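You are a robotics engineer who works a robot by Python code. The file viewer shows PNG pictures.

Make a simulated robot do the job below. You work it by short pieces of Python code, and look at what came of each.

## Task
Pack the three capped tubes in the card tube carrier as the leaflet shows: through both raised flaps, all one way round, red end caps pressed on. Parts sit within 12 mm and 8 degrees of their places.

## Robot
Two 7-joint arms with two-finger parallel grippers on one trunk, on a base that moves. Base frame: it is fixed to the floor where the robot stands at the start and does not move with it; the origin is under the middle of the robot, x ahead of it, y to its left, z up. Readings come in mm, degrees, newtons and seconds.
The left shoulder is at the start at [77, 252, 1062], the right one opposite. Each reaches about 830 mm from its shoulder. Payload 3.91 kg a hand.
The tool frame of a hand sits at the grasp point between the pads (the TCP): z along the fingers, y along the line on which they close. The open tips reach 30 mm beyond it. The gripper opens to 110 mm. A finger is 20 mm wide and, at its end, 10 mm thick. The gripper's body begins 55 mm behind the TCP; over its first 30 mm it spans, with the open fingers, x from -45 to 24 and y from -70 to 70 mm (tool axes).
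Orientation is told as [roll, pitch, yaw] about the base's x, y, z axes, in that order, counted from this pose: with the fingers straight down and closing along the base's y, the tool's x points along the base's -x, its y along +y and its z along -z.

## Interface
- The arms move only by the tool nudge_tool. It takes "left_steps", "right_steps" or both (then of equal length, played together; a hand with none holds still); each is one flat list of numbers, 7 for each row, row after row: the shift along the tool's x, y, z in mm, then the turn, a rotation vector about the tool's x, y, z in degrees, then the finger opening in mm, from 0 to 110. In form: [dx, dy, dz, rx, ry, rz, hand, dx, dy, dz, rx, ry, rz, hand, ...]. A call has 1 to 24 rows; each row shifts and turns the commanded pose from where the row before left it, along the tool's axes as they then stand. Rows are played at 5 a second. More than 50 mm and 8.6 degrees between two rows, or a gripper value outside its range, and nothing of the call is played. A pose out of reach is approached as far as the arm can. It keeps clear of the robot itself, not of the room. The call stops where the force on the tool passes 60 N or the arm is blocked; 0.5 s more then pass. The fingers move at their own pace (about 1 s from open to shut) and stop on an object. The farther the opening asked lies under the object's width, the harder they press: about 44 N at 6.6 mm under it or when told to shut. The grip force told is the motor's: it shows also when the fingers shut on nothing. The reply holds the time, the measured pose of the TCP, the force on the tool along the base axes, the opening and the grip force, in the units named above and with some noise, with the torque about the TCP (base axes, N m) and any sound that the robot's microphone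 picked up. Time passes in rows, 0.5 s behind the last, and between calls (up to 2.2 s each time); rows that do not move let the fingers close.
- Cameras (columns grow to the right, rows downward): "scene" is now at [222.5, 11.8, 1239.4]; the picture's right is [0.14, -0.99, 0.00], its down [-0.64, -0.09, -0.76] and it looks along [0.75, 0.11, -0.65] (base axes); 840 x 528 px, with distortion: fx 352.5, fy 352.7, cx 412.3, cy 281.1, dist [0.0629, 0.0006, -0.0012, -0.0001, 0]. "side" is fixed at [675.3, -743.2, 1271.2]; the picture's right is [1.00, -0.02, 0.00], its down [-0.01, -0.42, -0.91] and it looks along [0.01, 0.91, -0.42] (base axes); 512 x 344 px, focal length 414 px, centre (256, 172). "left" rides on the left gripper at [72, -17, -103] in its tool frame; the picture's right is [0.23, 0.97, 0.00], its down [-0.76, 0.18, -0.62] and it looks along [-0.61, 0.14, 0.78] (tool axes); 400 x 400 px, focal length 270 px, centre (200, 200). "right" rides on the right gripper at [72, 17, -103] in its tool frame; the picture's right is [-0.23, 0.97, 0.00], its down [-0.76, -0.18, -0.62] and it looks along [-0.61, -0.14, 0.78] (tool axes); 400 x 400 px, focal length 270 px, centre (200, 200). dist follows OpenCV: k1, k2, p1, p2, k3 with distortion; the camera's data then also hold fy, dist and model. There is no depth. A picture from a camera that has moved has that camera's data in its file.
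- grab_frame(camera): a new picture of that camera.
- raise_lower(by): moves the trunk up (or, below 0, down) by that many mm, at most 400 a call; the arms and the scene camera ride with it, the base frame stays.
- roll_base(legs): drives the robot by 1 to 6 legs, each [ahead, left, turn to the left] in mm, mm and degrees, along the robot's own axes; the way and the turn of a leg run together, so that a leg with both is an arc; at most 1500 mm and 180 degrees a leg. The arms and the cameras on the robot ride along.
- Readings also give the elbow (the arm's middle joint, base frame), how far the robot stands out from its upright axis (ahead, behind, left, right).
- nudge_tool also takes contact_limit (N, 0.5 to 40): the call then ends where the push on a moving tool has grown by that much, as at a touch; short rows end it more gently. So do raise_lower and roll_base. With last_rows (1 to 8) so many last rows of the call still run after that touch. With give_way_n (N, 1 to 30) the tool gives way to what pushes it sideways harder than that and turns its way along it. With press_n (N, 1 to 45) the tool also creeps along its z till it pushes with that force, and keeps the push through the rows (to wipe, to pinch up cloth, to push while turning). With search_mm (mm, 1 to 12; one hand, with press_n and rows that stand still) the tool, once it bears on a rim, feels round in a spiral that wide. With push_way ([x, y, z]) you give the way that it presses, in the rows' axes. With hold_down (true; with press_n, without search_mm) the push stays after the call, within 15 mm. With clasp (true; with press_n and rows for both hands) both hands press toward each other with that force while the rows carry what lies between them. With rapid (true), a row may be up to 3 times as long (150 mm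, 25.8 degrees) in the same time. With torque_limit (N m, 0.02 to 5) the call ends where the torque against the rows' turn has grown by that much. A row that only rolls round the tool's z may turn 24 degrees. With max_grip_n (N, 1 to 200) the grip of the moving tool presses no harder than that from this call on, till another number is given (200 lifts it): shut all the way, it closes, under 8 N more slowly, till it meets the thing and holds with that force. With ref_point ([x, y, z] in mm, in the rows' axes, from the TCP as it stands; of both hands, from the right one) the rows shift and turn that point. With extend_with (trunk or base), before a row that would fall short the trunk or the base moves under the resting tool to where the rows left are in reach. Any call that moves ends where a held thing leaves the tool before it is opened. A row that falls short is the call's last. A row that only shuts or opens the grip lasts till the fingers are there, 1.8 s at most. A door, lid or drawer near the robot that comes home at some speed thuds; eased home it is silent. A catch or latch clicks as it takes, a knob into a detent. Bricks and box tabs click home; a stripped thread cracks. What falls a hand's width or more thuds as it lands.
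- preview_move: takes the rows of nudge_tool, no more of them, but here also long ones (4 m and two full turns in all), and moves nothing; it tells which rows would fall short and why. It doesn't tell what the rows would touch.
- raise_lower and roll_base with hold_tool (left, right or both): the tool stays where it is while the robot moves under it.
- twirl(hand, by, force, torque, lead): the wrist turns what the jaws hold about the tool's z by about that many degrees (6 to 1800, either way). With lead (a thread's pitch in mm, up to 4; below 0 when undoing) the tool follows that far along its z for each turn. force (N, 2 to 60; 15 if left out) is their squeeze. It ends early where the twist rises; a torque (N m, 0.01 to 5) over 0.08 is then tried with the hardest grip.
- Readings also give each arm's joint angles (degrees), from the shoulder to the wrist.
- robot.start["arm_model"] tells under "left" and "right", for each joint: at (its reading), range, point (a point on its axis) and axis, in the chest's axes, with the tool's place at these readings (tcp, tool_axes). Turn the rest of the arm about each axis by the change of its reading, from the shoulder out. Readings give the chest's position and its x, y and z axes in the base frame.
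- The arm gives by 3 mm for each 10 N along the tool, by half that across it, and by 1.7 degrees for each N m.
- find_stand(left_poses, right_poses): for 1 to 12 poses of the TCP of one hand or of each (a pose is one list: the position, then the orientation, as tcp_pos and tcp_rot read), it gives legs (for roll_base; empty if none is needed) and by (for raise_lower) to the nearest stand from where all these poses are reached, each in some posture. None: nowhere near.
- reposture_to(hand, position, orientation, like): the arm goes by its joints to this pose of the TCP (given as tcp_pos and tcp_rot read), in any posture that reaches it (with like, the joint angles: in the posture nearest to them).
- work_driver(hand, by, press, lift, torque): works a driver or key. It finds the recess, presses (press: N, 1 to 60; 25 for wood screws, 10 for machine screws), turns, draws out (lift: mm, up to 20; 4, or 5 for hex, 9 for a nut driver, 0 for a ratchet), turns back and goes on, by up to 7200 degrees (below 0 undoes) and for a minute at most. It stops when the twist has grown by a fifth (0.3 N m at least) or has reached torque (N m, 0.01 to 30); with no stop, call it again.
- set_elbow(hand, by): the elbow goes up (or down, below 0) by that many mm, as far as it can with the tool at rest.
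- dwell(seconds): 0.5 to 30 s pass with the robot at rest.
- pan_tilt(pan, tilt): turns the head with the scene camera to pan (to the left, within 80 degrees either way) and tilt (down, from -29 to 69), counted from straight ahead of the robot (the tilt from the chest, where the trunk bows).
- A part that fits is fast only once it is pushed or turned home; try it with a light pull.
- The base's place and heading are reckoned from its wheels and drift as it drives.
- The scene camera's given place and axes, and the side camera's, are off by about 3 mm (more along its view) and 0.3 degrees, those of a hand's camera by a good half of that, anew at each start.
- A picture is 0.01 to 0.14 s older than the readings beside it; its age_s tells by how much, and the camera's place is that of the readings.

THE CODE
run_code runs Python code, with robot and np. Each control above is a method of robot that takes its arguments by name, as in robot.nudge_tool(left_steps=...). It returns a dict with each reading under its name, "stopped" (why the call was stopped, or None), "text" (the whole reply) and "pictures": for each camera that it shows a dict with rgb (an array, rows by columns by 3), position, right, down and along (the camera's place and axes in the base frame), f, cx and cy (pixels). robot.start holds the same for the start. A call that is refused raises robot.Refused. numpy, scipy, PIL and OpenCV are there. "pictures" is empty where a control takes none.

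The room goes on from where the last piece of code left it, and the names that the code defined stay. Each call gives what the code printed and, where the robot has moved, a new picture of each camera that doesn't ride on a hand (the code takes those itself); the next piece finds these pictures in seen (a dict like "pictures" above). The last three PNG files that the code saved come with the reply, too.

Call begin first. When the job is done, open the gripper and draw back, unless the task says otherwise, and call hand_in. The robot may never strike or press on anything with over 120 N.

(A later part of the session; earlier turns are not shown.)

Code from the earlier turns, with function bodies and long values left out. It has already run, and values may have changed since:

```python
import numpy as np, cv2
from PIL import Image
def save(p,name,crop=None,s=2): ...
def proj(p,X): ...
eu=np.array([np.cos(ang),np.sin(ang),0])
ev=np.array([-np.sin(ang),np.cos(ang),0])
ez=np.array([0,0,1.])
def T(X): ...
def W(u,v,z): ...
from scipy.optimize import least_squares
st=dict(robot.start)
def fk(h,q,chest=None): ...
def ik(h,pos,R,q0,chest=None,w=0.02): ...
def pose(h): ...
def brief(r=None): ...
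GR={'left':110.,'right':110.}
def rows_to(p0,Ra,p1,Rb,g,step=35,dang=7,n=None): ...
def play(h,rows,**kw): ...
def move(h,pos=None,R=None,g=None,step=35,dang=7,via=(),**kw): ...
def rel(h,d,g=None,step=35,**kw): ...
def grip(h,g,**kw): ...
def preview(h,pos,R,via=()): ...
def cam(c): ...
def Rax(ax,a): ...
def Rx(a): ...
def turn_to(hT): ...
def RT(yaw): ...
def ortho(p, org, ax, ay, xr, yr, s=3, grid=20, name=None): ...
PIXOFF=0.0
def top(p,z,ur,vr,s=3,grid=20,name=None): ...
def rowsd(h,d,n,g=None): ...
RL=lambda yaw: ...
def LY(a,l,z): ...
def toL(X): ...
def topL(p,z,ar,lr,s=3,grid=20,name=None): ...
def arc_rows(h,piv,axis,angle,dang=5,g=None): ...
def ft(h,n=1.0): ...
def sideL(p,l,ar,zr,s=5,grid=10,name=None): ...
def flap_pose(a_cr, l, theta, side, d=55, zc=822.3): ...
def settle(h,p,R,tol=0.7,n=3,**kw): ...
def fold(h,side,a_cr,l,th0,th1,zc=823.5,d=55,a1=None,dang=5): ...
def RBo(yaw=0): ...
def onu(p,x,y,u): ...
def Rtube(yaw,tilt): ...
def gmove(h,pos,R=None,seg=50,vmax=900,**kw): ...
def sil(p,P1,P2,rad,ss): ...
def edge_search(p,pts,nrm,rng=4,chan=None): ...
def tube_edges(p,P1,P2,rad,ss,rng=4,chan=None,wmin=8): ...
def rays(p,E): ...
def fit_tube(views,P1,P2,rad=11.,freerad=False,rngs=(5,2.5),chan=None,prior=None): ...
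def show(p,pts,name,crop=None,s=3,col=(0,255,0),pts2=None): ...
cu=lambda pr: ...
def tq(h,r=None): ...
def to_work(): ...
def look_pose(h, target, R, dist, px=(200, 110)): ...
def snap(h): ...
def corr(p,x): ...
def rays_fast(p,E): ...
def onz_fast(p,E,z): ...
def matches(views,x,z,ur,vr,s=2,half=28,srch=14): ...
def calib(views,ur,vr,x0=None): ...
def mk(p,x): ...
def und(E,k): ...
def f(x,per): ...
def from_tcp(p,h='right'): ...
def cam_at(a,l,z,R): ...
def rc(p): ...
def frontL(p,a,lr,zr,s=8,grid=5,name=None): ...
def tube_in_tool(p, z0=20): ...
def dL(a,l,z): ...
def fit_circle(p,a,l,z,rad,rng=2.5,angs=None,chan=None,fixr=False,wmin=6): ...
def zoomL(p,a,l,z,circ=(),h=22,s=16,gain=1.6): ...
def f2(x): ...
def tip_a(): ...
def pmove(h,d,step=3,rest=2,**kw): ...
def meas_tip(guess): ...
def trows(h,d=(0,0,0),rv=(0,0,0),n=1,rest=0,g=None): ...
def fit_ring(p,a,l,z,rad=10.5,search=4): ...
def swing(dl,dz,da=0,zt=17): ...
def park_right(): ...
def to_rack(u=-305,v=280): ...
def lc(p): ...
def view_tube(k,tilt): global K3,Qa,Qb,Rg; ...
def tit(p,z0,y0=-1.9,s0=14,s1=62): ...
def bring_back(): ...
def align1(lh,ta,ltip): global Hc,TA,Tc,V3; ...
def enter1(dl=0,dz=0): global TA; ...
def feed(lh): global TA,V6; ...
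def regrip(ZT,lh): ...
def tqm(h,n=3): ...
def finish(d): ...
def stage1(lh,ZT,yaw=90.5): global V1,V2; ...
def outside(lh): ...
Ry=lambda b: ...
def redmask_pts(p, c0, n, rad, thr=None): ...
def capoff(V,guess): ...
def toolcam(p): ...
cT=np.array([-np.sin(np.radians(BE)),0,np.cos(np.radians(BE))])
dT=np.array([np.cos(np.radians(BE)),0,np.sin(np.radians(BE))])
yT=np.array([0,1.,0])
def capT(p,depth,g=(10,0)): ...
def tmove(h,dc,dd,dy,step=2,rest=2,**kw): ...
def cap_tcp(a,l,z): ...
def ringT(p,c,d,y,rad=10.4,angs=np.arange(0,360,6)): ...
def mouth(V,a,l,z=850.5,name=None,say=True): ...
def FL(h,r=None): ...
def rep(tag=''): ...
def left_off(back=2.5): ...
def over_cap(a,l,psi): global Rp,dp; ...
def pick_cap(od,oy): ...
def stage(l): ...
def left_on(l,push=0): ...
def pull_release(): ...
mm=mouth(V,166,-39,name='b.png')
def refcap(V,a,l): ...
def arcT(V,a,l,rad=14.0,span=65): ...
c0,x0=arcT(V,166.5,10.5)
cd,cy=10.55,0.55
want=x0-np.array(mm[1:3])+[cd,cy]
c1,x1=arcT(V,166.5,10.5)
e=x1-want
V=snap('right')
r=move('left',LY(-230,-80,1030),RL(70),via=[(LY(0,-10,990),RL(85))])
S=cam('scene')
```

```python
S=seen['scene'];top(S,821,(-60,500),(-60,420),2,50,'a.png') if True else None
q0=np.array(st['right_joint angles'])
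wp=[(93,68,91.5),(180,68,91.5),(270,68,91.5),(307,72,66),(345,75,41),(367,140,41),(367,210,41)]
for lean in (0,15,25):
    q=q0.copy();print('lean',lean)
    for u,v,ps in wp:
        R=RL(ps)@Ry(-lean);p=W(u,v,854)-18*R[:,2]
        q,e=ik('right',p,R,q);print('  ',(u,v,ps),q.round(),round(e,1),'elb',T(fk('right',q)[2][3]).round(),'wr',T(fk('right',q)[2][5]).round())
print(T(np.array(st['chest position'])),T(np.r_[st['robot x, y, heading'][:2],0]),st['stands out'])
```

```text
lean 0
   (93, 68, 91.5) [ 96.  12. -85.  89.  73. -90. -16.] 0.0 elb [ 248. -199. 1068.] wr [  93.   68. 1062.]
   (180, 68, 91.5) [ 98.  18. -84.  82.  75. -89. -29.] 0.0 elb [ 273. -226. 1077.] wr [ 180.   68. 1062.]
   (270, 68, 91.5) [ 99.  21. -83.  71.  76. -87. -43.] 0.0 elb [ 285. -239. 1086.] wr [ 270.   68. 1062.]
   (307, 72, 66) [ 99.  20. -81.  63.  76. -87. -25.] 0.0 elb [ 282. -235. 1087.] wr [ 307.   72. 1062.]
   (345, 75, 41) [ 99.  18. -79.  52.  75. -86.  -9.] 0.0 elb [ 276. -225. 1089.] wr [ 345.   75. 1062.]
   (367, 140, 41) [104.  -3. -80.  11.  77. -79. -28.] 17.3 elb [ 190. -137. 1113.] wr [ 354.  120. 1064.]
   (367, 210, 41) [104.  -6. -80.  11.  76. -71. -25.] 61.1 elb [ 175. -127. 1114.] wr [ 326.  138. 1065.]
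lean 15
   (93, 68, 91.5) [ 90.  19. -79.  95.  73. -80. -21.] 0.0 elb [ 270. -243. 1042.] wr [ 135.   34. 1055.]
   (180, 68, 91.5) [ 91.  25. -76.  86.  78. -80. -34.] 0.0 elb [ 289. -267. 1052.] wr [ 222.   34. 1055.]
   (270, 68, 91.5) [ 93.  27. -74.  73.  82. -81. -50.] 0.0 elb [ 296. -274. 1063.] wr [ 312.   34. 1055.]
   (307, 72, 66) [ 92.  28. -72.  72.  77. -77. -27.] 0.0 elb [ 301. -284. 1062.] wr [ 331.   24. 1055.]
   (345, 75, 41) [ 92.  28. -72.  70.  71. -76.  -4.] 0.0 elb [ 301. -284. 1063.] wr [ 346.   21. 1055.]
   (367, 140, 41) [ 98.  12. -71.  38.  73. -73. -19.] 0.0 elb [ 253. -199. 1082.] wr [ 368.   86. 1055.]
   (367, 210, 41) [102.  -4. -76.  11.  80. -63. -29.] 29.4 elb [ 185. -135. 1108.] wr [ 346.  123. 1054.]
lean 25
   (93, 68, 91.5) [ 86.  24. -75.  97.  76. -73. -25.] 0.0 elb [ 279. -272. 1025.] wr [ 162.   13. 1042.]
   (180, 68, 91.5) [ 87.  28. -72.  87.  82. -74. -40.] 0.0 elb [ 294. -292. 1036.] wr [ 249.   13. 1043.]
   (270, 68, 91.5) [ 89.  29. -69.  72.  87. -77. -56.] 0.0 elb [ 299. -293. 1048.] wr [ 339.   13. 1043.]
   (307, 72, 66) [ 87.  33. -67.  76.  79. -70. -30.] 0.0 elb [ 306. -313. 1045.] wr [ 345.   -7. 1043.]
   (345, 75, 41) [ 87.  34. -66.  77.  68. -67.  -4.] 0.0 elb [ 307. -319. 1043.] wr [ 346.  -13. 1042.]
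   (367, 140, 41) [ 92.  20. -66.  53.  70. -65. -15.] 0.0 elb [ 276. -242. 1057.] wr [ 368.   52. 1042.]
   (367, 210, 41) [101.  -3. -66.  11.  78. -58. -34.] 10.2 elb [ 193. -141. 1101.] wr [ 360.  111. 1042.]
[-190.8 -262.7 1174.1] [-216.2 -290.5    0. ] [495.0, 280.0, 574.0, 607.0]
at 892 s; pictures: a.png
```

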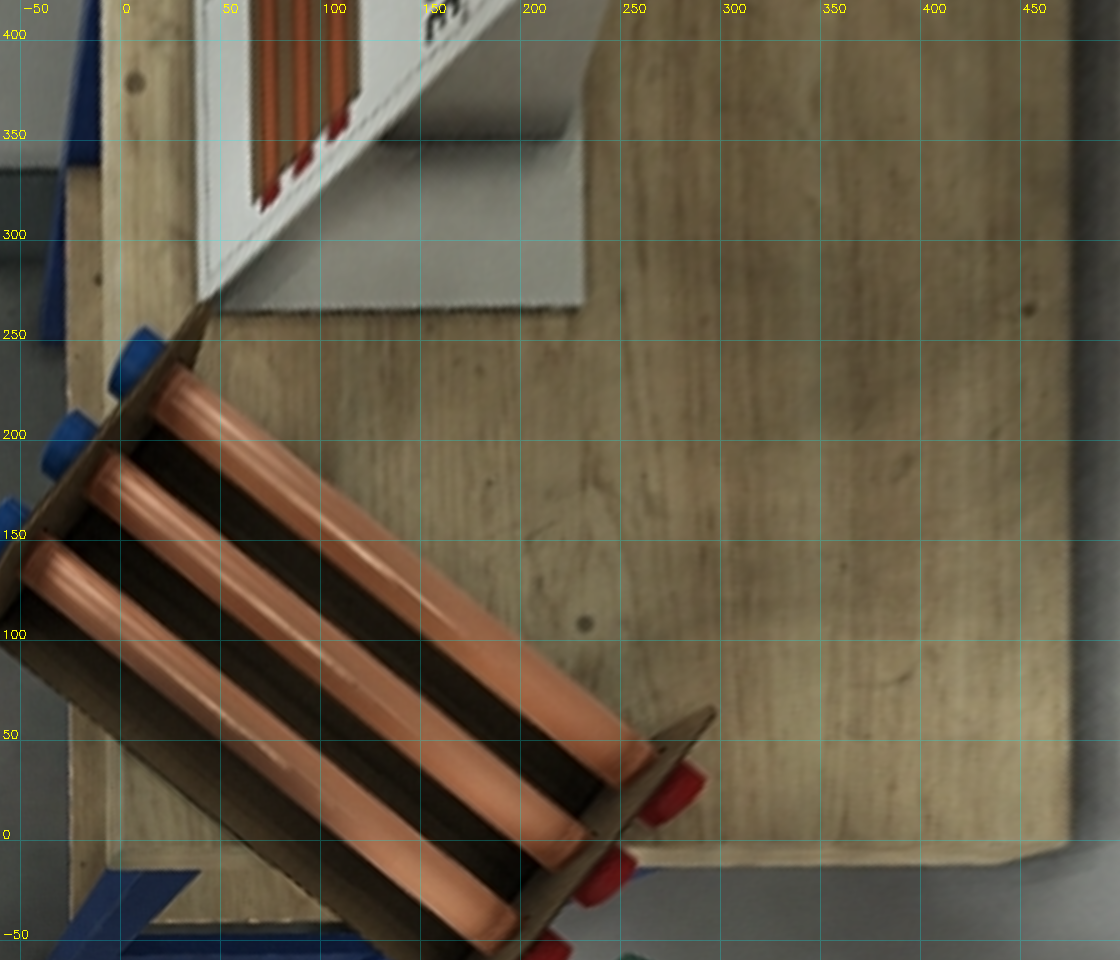

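```python
LEAN=27
Rg=RL(91.5)@Ry(-LEAN)
q=np.array(st['right_joint angles'])
for u,v in [(345,75),(363,160),(363,190),(363,200),(363,210)]:
    R=RL(41)@Ry(-LEAN);q,e=ik('right',W(u,v,856)-18*R[:,2],R,q);print(u,v,q.round(),round(e,1))
r=rel('right',dL(10,0,15));r=rel('right',dL(0,0,110))
pg=LY(-1.5,6.5,850)-18*Rg[:,2]
print(preview('right',pg,Rg,via=[(LY(120,-10,990),Rg),(pg+[0,0,100],Rg)]))
r=move('right',pg+[0,0,45],Rg,g=33,via=[(LY(120,-10,990),Rg),(pg+[0,0,100],Rg)])
V=rc(snap('right'));save(V,'a.png');topL(V,850,(-190,90),(-80,90),4,10,'b.png');brief()
```

```text
345 75 [ 86.  35. -66.  79.  68. -65.  -3.] 0.0
363 160 [ 93.  17. -66.  48.  71. -63. -16.] 0.0
363 190 [ 96.   7. -65.  31.  72. -61. -24.] 0.0
363 200 [ 98.   2. -63.  20.  74. -60. -30.] 0.0
363 210 [100.  -3. -62.  11.  75. -58. -35.] 4.6
every row is in reach
t 896.9 stopped None base [346.9, -615.3, 57.2]
  left pos [363.5, -171.9, 1029.4] T [-138.2  146.3 1029.4] rot [0.2, 0.4, 128.6] F [0.5, -0.3, 0.3] w 32.9 0.1 q [ 149   53 -119  129  106  -77  140] elb [-432.   221.2 1277.8]
  right pos [607.6, -223.1, 909.6] T [ 96.4  61.6 909.6] rot [-0.1, -27.0, 149.6] F [0.3, -0.4, -0.2] w 33.4 0.1 q [ 92  26 -77 100  81 -71 -23] elb [ 291.  -270.8 1056.7]
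at 897 s; pictures: scene, side, a.png, b.png
```

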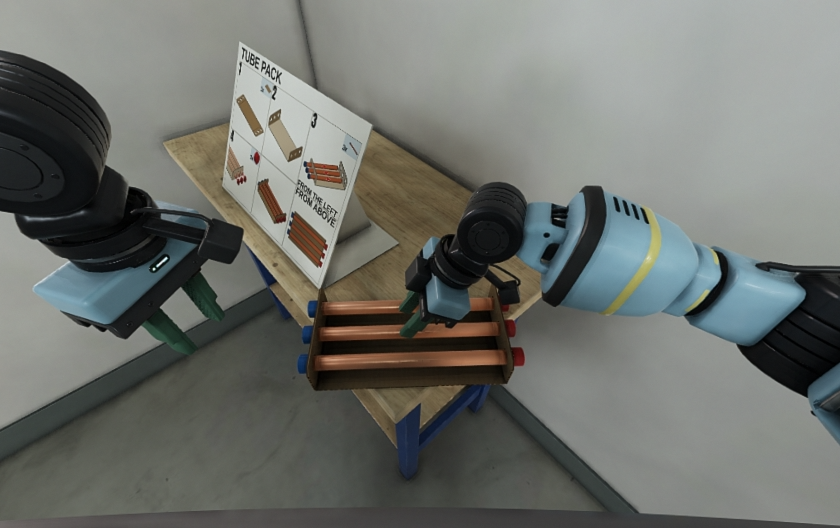

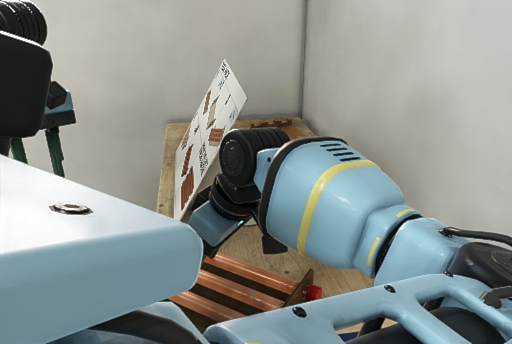

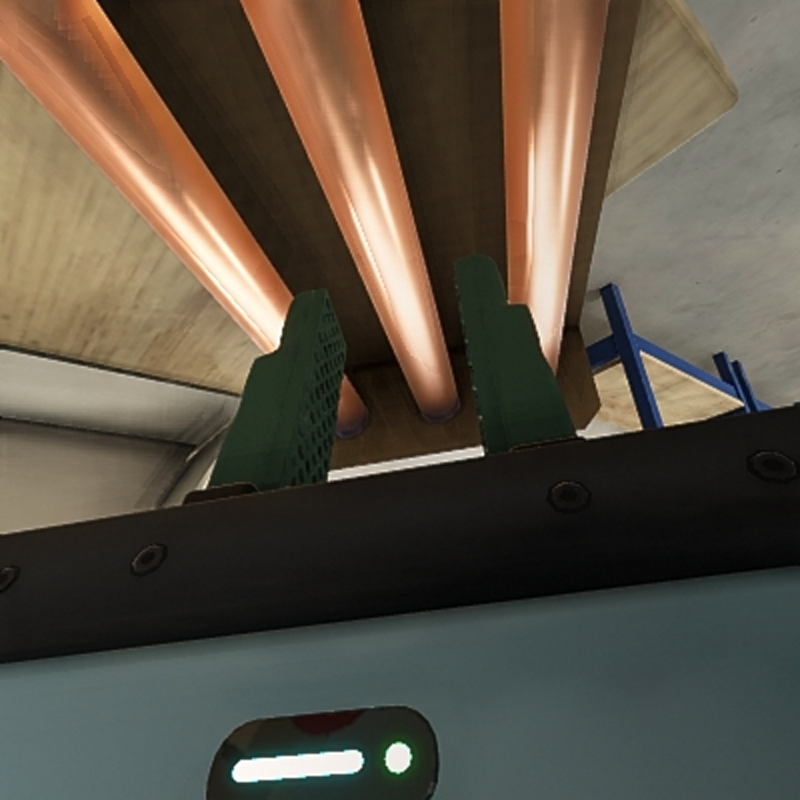

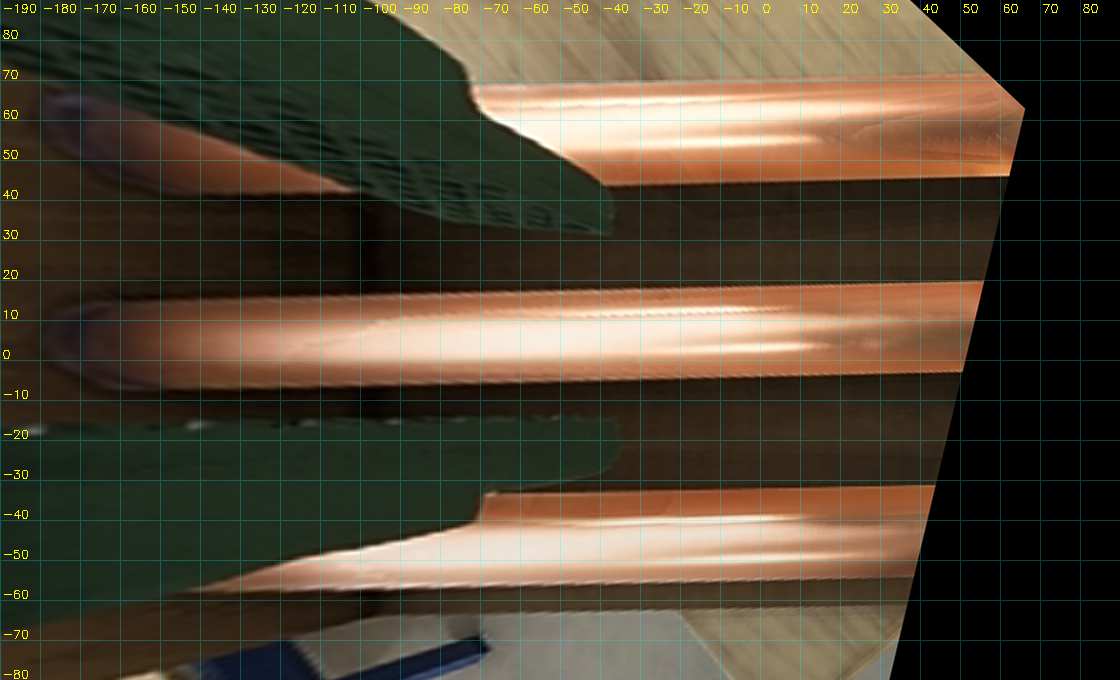

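```python
print(toL(pose('right')[0]))
r=pmove('right',dL(0,1.0,-25),step=6)
r=pmove('right',[0,0,866.5-pose('right')[0][2]],step=3,contact_limit=4);ft('right')
r=grip('right',26);r=grip('right',0,max_grip_n=200);r=play('right',trows('right',rest=2));print(r['right_grip_width'],r['right_grip_force']);ft('right')
for i in range(4):
    r=pmove('right',[0,0,2],step=1);ft('right')
V=rc(snap('right'));save(V,'a.png')
S=cam('side');save(S,'b.png',(110,200,350,344),5)
```

```text
[  5.2   3.8 909.6]
F(A,L,z) [-0.2 -0.6 -0.2] M [-0.008, -0.005, 0.01] pos [  4.4   6.9 868.2] w 33.4
20.8 43.7
F(A,L,z) [0.  0.7 0.6] M [0.031, 0.007, -0.04] pos [  4.4   7.  868.2] w 20.8
F(A,L,z) [-0.5  0.3 -2.4] M [0.007, -0.031, 0.01] pos [  3.9   7.6 867.9] w 20.8
F(A,L,z) [-0.6  0.1 -5.6] M [0.004, -0.139, 0.0] pos [  4.3   7.4 870.1] w 20.8
F(A,L,z) [ 1.3 -0.7 -6.3] M [0.019, -0.106, 0.01] pos [  3.7   8.  870.7] w 20.8
F(A,L,z) [-0.4 -0.1 -6.4] M [0.008, -0.089, -0.03] pos [  4.5   7.7 873.9] w 20.8
at 912 s; pictures: scene, side, a.png, b.png
```

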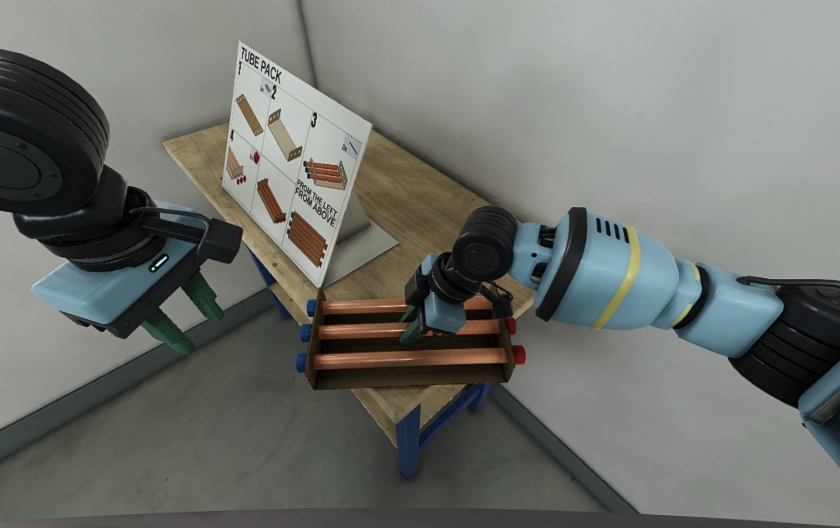

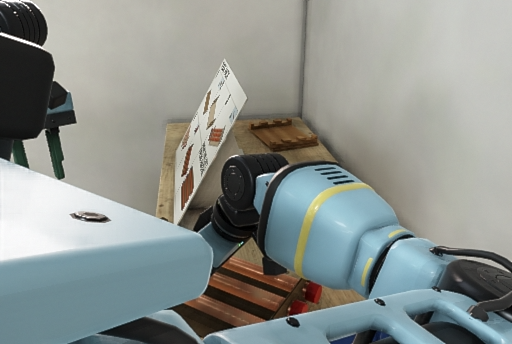

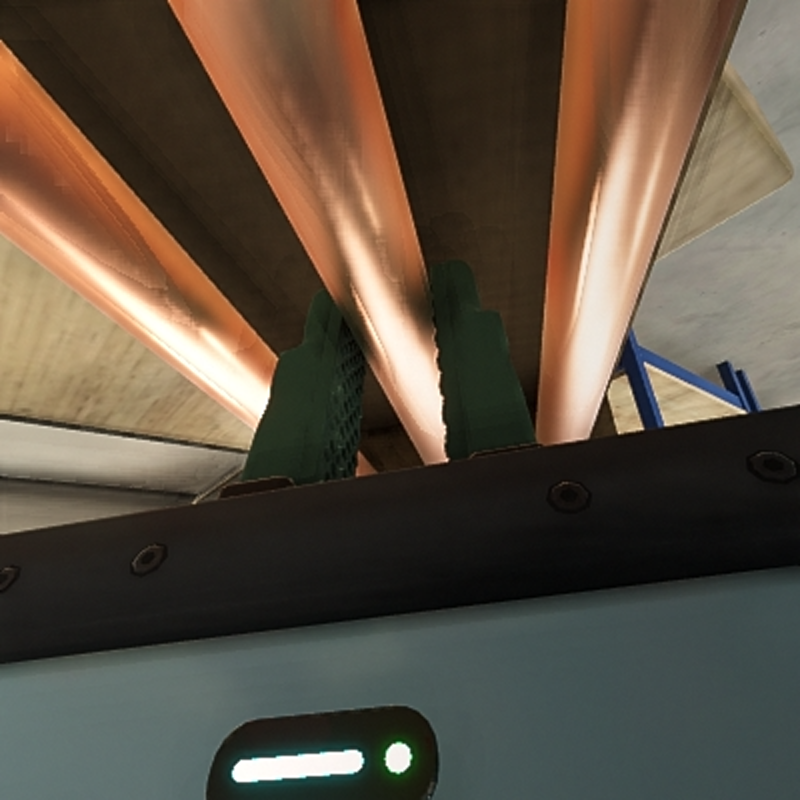

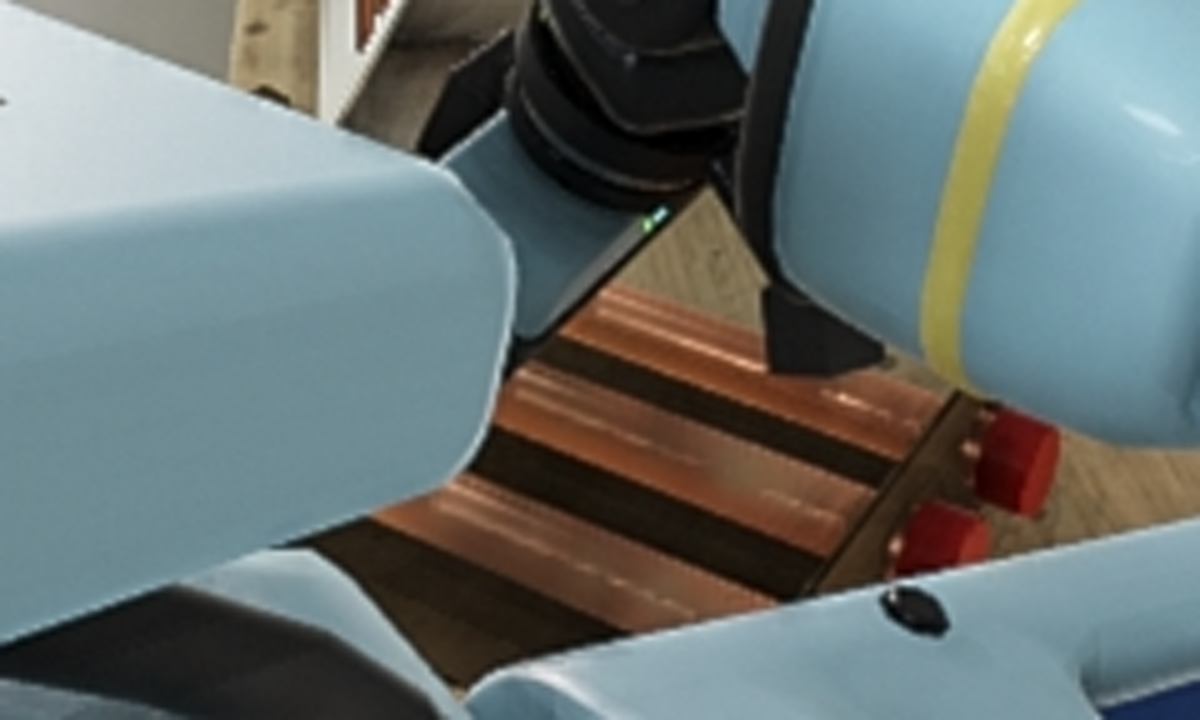

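```python
r=pmove('right',[0,0,1.5],step=1)
r=pmove('right',178*eu,step=8,contact_limit=4);ft('right')
print(T(pose('right')[0]+18*pose('right')[1][:,2]))
S=cam('scene');top(S,821,(-60,500),(-80,420),2,50,'a.png')
```

```text
F(A,L,z) [ 0.   0.  -6.4] M [0.007, -0.125, -0.02] pos [139.3 121.4 875.9] w 20.8
[268.3  70.5 859.9]
at 922 s; pictures: scene, side, a.png
```

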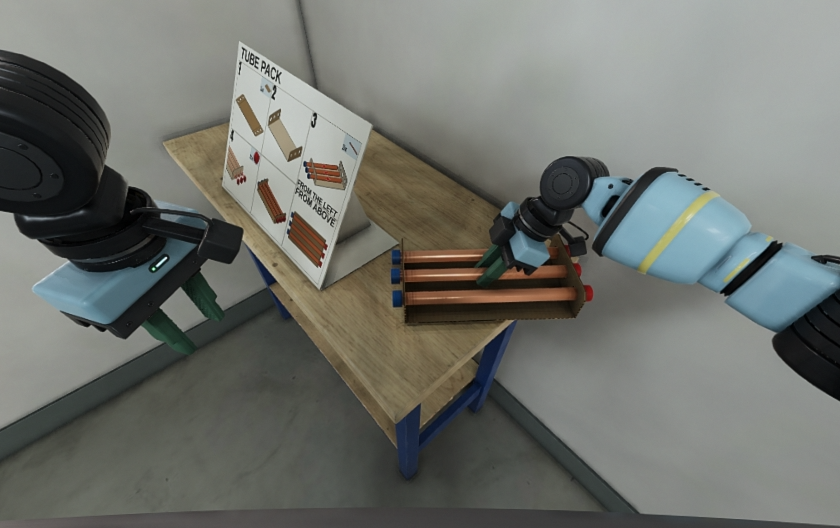

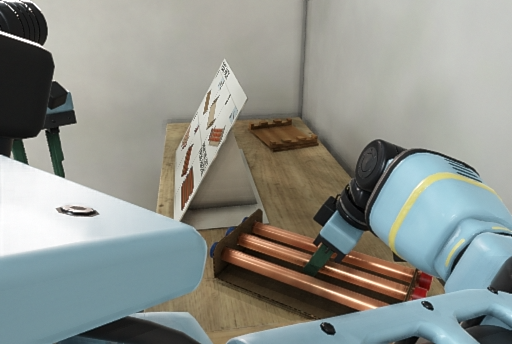

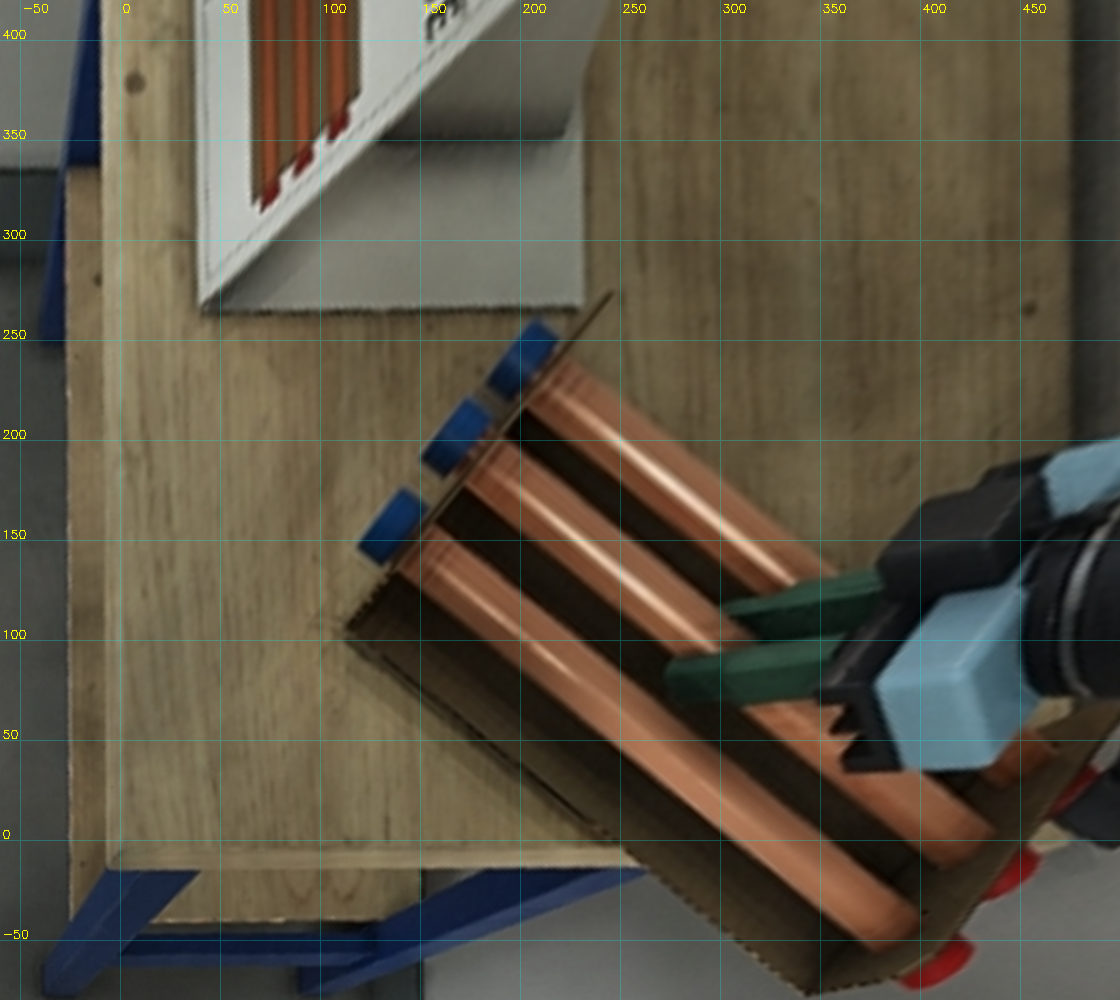

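```python
def carry(d,ang,n):
    P,R=pose('right');c=P+18*R[:,2];rows=[];p0,R0_=P,R
    for i in range(1,n+1):
        R1=Rax(ez,ang*i/n)@R;p1=c+np.array(d)*i/n-18*R1[:,2]
        rows+=rows_to(p0,R0_,p1,R1,GR['right'],n=1);p0,R0_=p1,R1
    return play('right',rows+trows('right',rest=2),contact_limit=4)
r=carry(93*eu+5*ev,-50.5,22);ft('right');print(T(pose('right')[0]+18*pose('right')[1][:,2]))
if not r['stopped']:
    r=pmove('right',118*ev,step=6,contact_limit=4);ft('right');print(T(pose('right')[0]+18*pose('right')[1][:,2]))
brief()
S=cam('scene');top(S,821,(-60,500),(-80,460),2,50,'a.png')
```

```text
F(A,L,z) [ 0.9 -1.1 -7.5] M [-0.077, -0.084, -0.02] pos [206.2 179.8 874.1] w 20.8
[363.4  75.4 858.1]
F(A,L,z) [ 0.2  0.7 -6.2] M [-0.105, -0.077, -0.01] pos [129.9 266.8 874.4] w 20.8
[360.8 191.1 858.4]
t 935.3 stopped None base [346.9, -615.3, 57.2]
  left pos [363.5, -172.2, 1029.5] T [-138.2  146.  1029.5] rot [0.0, 0.4, 128.3] F [-0.1, -0.4, 0.8] w 32.9 0.0 q [ 148   53 -119  129  106  -77  140] elb [-430.9  224.6 1282. ]
  right pos [852.7, -66.2, 874.4] T [361.  182.9 874.4] rot [-0.1, -27.2, 99.2] F [0.6, 0.5, -6.2] w 20.8 43.8 q [ 98   8 -72  32  79 -59 -23] elb [ 239.3 -183.7 1084.4]
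at 935 s; pictures: scene, side, a.png
```

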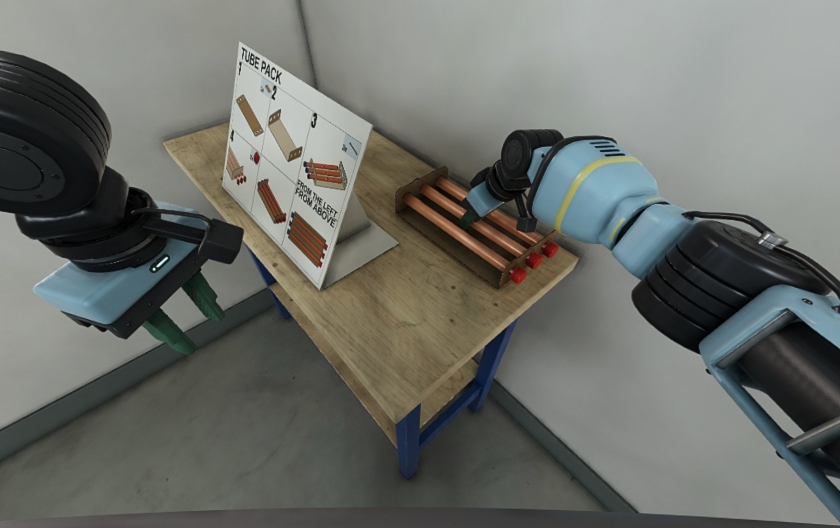

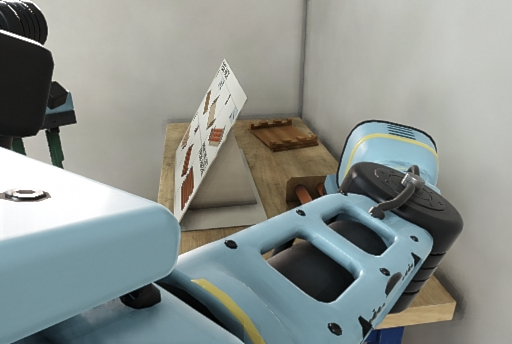

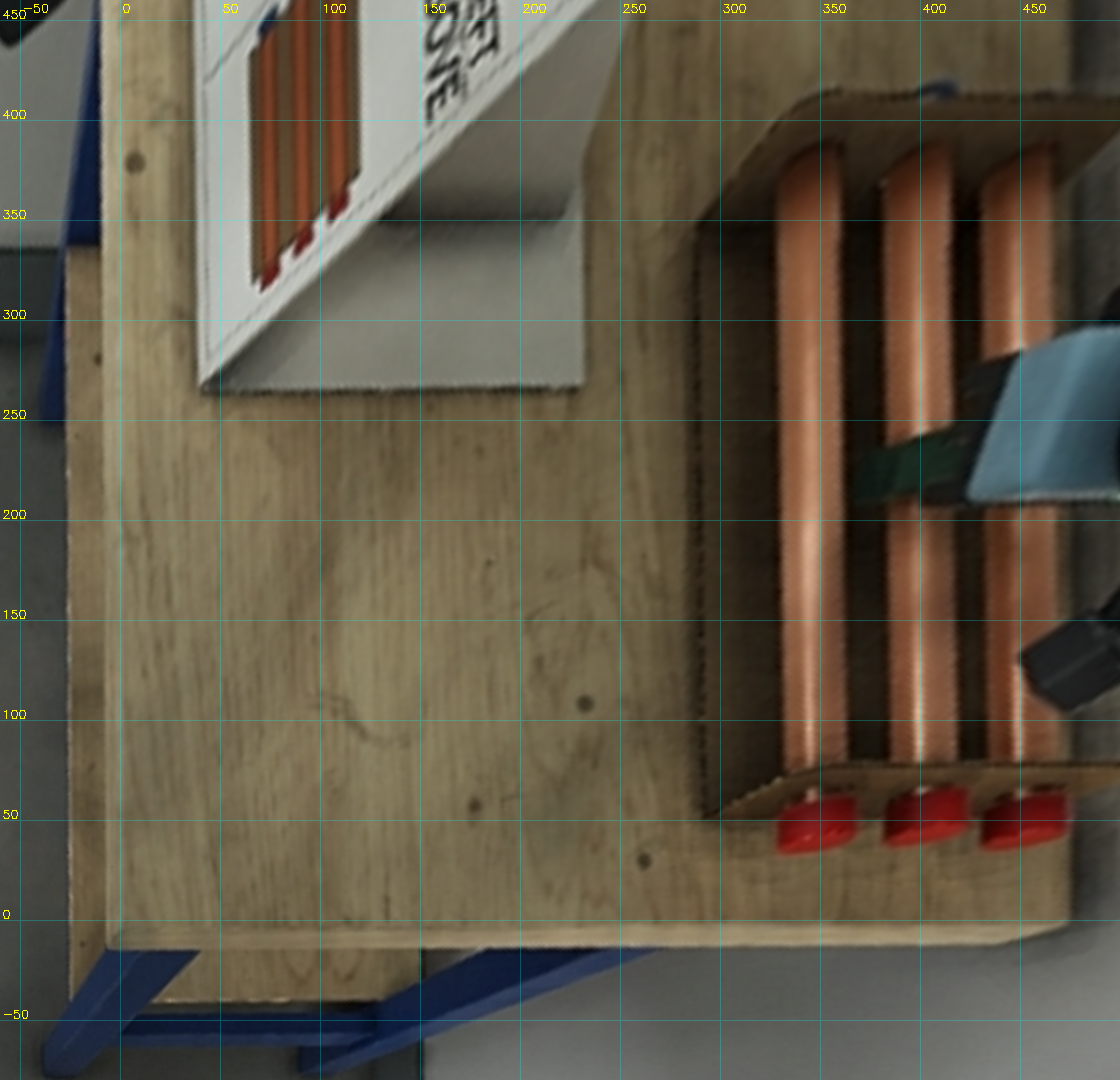

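```python
r=pmove('right',7*ev,step=3,contact_limit=4)
for i in range(9):
    r=pmove('right',[0,0,-1.5],step=1.5,rest=2);F,M=ft('right')
    if F[2]>-0.9: break
GR['right']=27;r=play('right',trows('right',rest=3));GR['right']=33;r=play('right',trows('right',rest=2));ft('right')
r=pmove('right',np.array([0,0,45.])-4*ev,step=8,rest=1,contact_limit=5)
r=pmove('right',np.array([0,0,50.])-90*ev-20*eu,step=20);brief()
V=rc(snap('right'));save(V,'a.png')
```

```text
F(A,L,z) [ 0.2 -0.3 -5.6] M [-0.116, -0.06, -0.01] pos [126.  272.5 872.2] w 20.8
F(A,L,z) [ 0.4 -0.3 -6.8] M [-0.113, -0.083, 0.05] pos [127.6 271.6 870.9] w 20.8
F(A,L,z) [-0.8  0.9 -6.1] M [-0.094, -0.094, 0.01] pos [126.1 270.8 870.2] w 20.8
F(A,L,z) [ 0.2  1.2 -4.3] M [-0.074, -0.07, 0.01] pos [125.6 271.2 868.5] w 20.8
F(A,L,z) [-0.3 -0.2 -1. ] M [-0.012, -0.019, 0.02] pos [126.1 272.  867.9] w 20.8
F(A,L,z) [0.6 0.2 0.5] M [-0.033, -0.079, 0.05] pos [126.1 270.5 866.8] w 20.8
F(A,L,z) [-0.3 -0.3 -0.8] M [0.003, 0.014, -0.04] pos [127.1 270.6 867.4] w 32.7
t 955.5 stopped None base [346.9, -615.3, 57.2]
  left pos [363.2, -172.4, 1029.4] T [-138.6  145.8 1029.4] rot [0.0, 0.4, 128.3] F [0.4, -0.2, -0.4] w 32.9 0.0 q [ 148   53 -119  129  106  -77  140] elb [-430.9  224.6 1282. ]
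  right pos [846.5, -156.7, 961.1] T [342.2  94.1 961.1] rot [0.0, -27.2, 99.2] F [0.4, 0.2, 0.0] w 32.7 0.0 q [ 99  32 -71  77  75 -70  -1] elb [ 313.8 -297.9 1100. ]
at 956 s; pictures: scene, side, a.png
```

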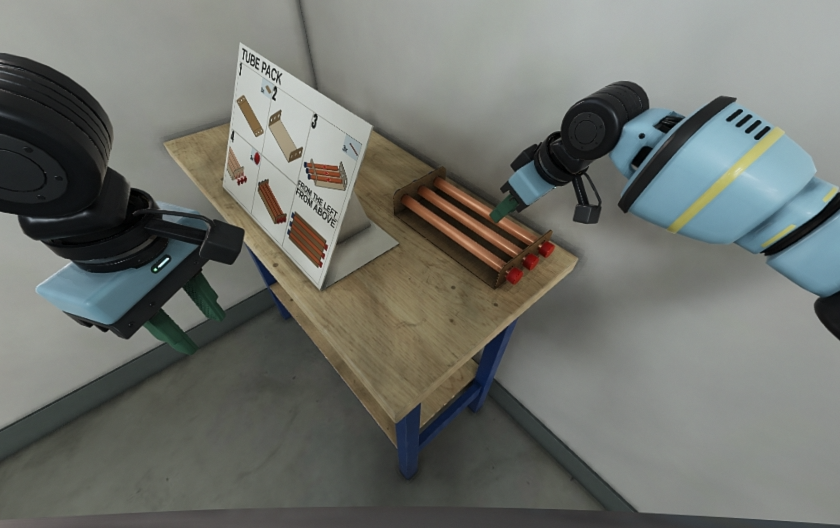

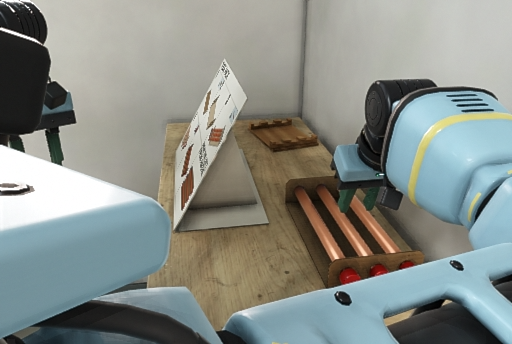

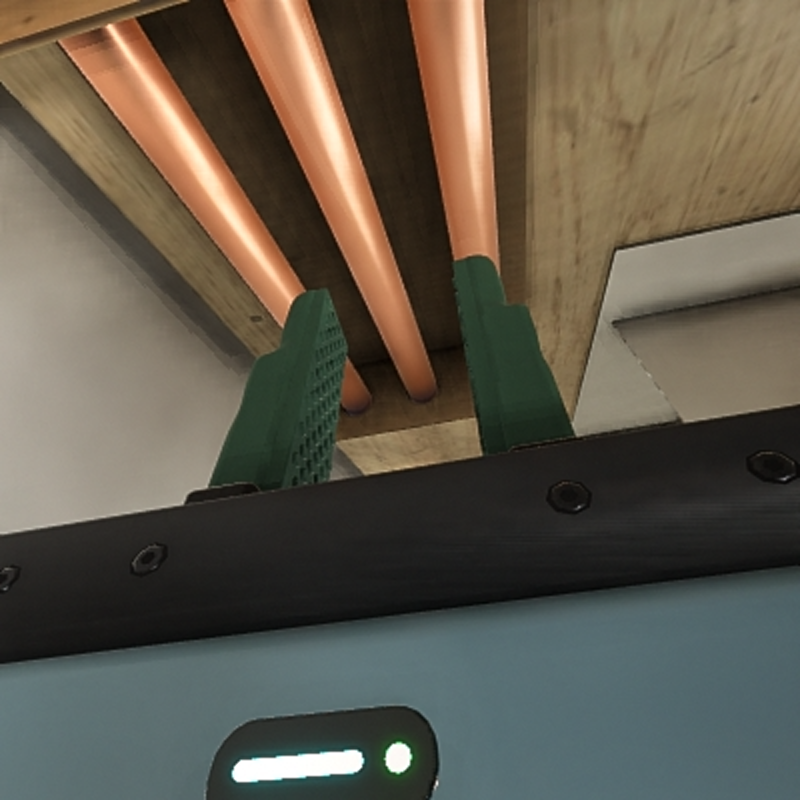

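```python
Ri=RL(-49)@Ry(-10)
pi_=W(270,68,945)
print(preview('right',pi_,Ri,via=[(W(280,60,1000),RL(0)@Ry(-10))]))
r=move('right',pi_,Ri,g=110,via=[(W(280,60,1000),RL(0)@Ry(-10))]);brief()
V1=rc(snap('right'));save(V1,'a.png');print(T(V1['position']))
ortho(V1,W(362,0,0),-ev,ez,(-120,0),(790,920),8,5,'b.png')
```

```text
every row is in reach
t 959.6 stopped None base [346.9, -615.3, 57.2]
  left pos [363.6, -171.7, 1029.2] T [-138.1  146.5 1029.2] rot [0.2, 0.3, 128.4] F [0.2, -0.2, 0.3] w 32.9 0.0 q [ 148   53 -119  129  106  -77  140] elb [-431.8  224.  1279.3]
  right pos [776.9, -191.4, 944.5] T [268.5  69.4 944.5] rot [-0.1, -9.9, 8.9] F [0.3, -0.1, 0.2] w 109.9 0.2 q [101  20 -76  78  66 -99 102] elb [ 280.1 -232.6 1100.1]
[ 182.5   85.7 1036. ]
at 960 s; pictures: scene, side, a.png, b.png
```

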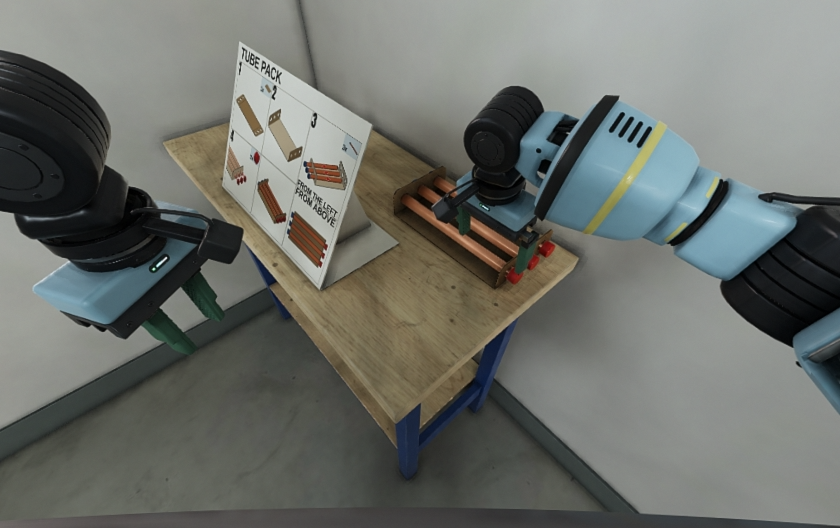

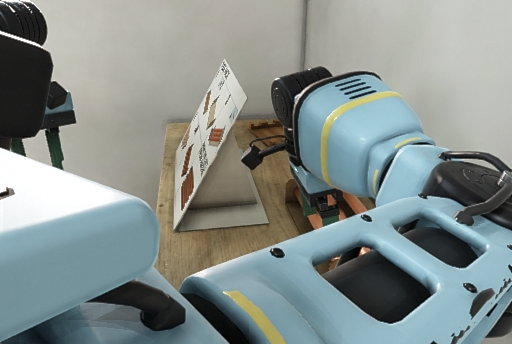

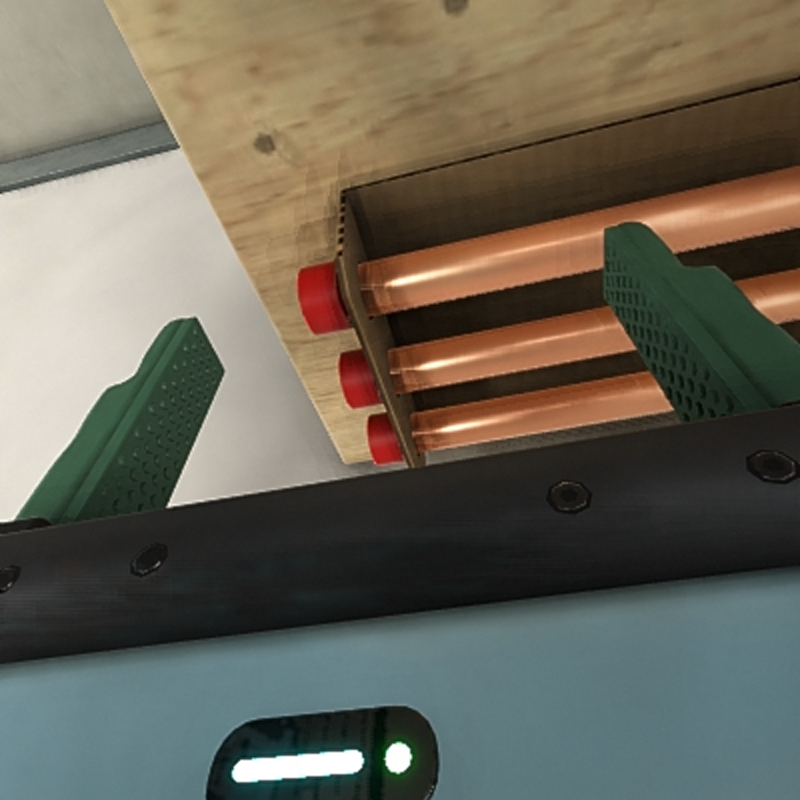

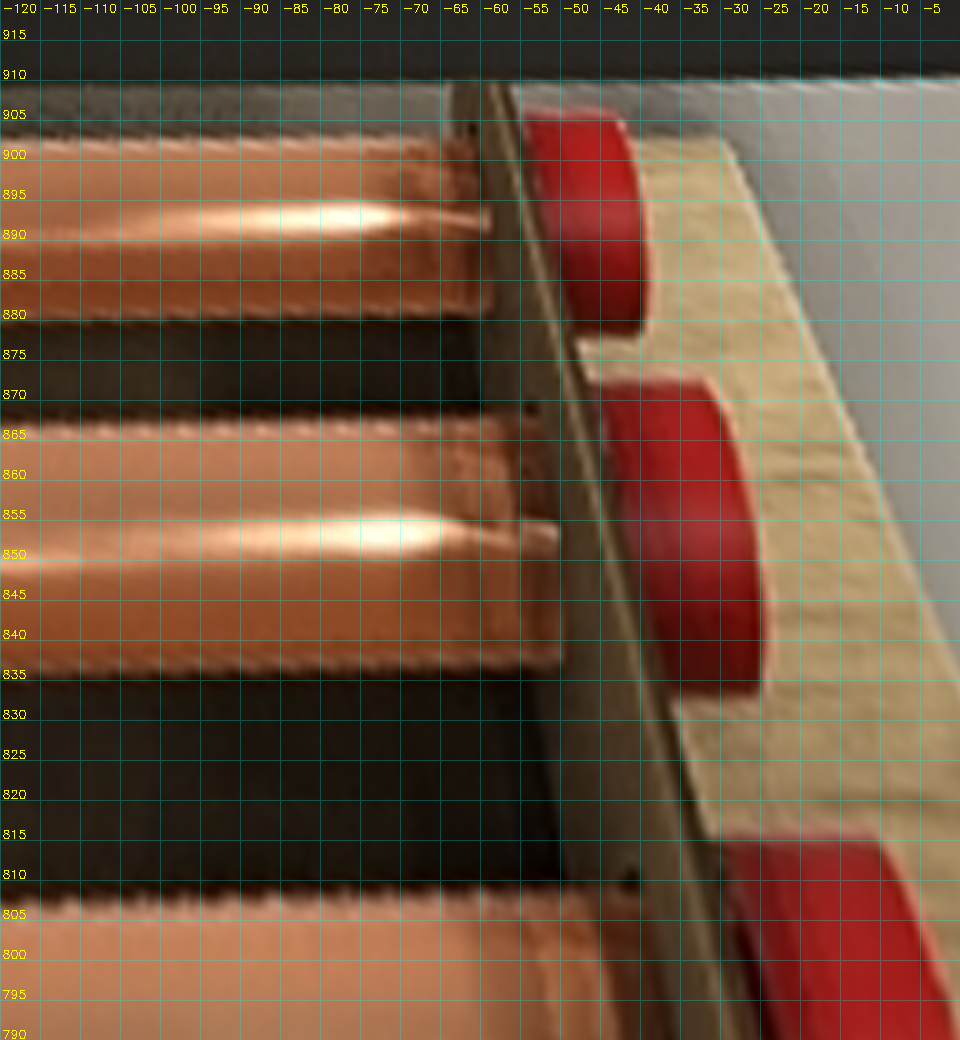

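```python
r=rel('right',-35*ev-10*eu-25*ez)
V1=rc(snap('right'));print(T(V1['position']))
def bright(p,g=1.5):
    q=dict(p);q['rgb']=(255*(p['rgb']/255.)**(1/g)).astype(np.uint8);return q
i1=ortho(bright(V1),W(283,0,0),-ev,ez,(-100,-10),(810,940),6,5)
i2=top(bright(V1),850,(270,450),(0,130),6,10)
Image.fromarray(np.hstack([i1,i2])).save('a.png')
Rj=RL(20)@Ry(-10);pj=W(320,120,960)
print(preview('right',pj,Rj,via=[(W(280,60,970),Ri)]))
r=move('right',pj,Rj,via=[(W(280,60,970),Ri)])
V2=rc(snap('right'));print(T(V2['position']));save(bright(V2),'b.png')
S=cam('scene');save(bright(S),'c.png',(380,150,580,300),6)
```

```text
[ 171.4   50.7 1008.9]
every row is in reach
[ 273.1   44.4 1048.7]
at 965 s; pictures: scene, side, a.png, b.png, c.png
```

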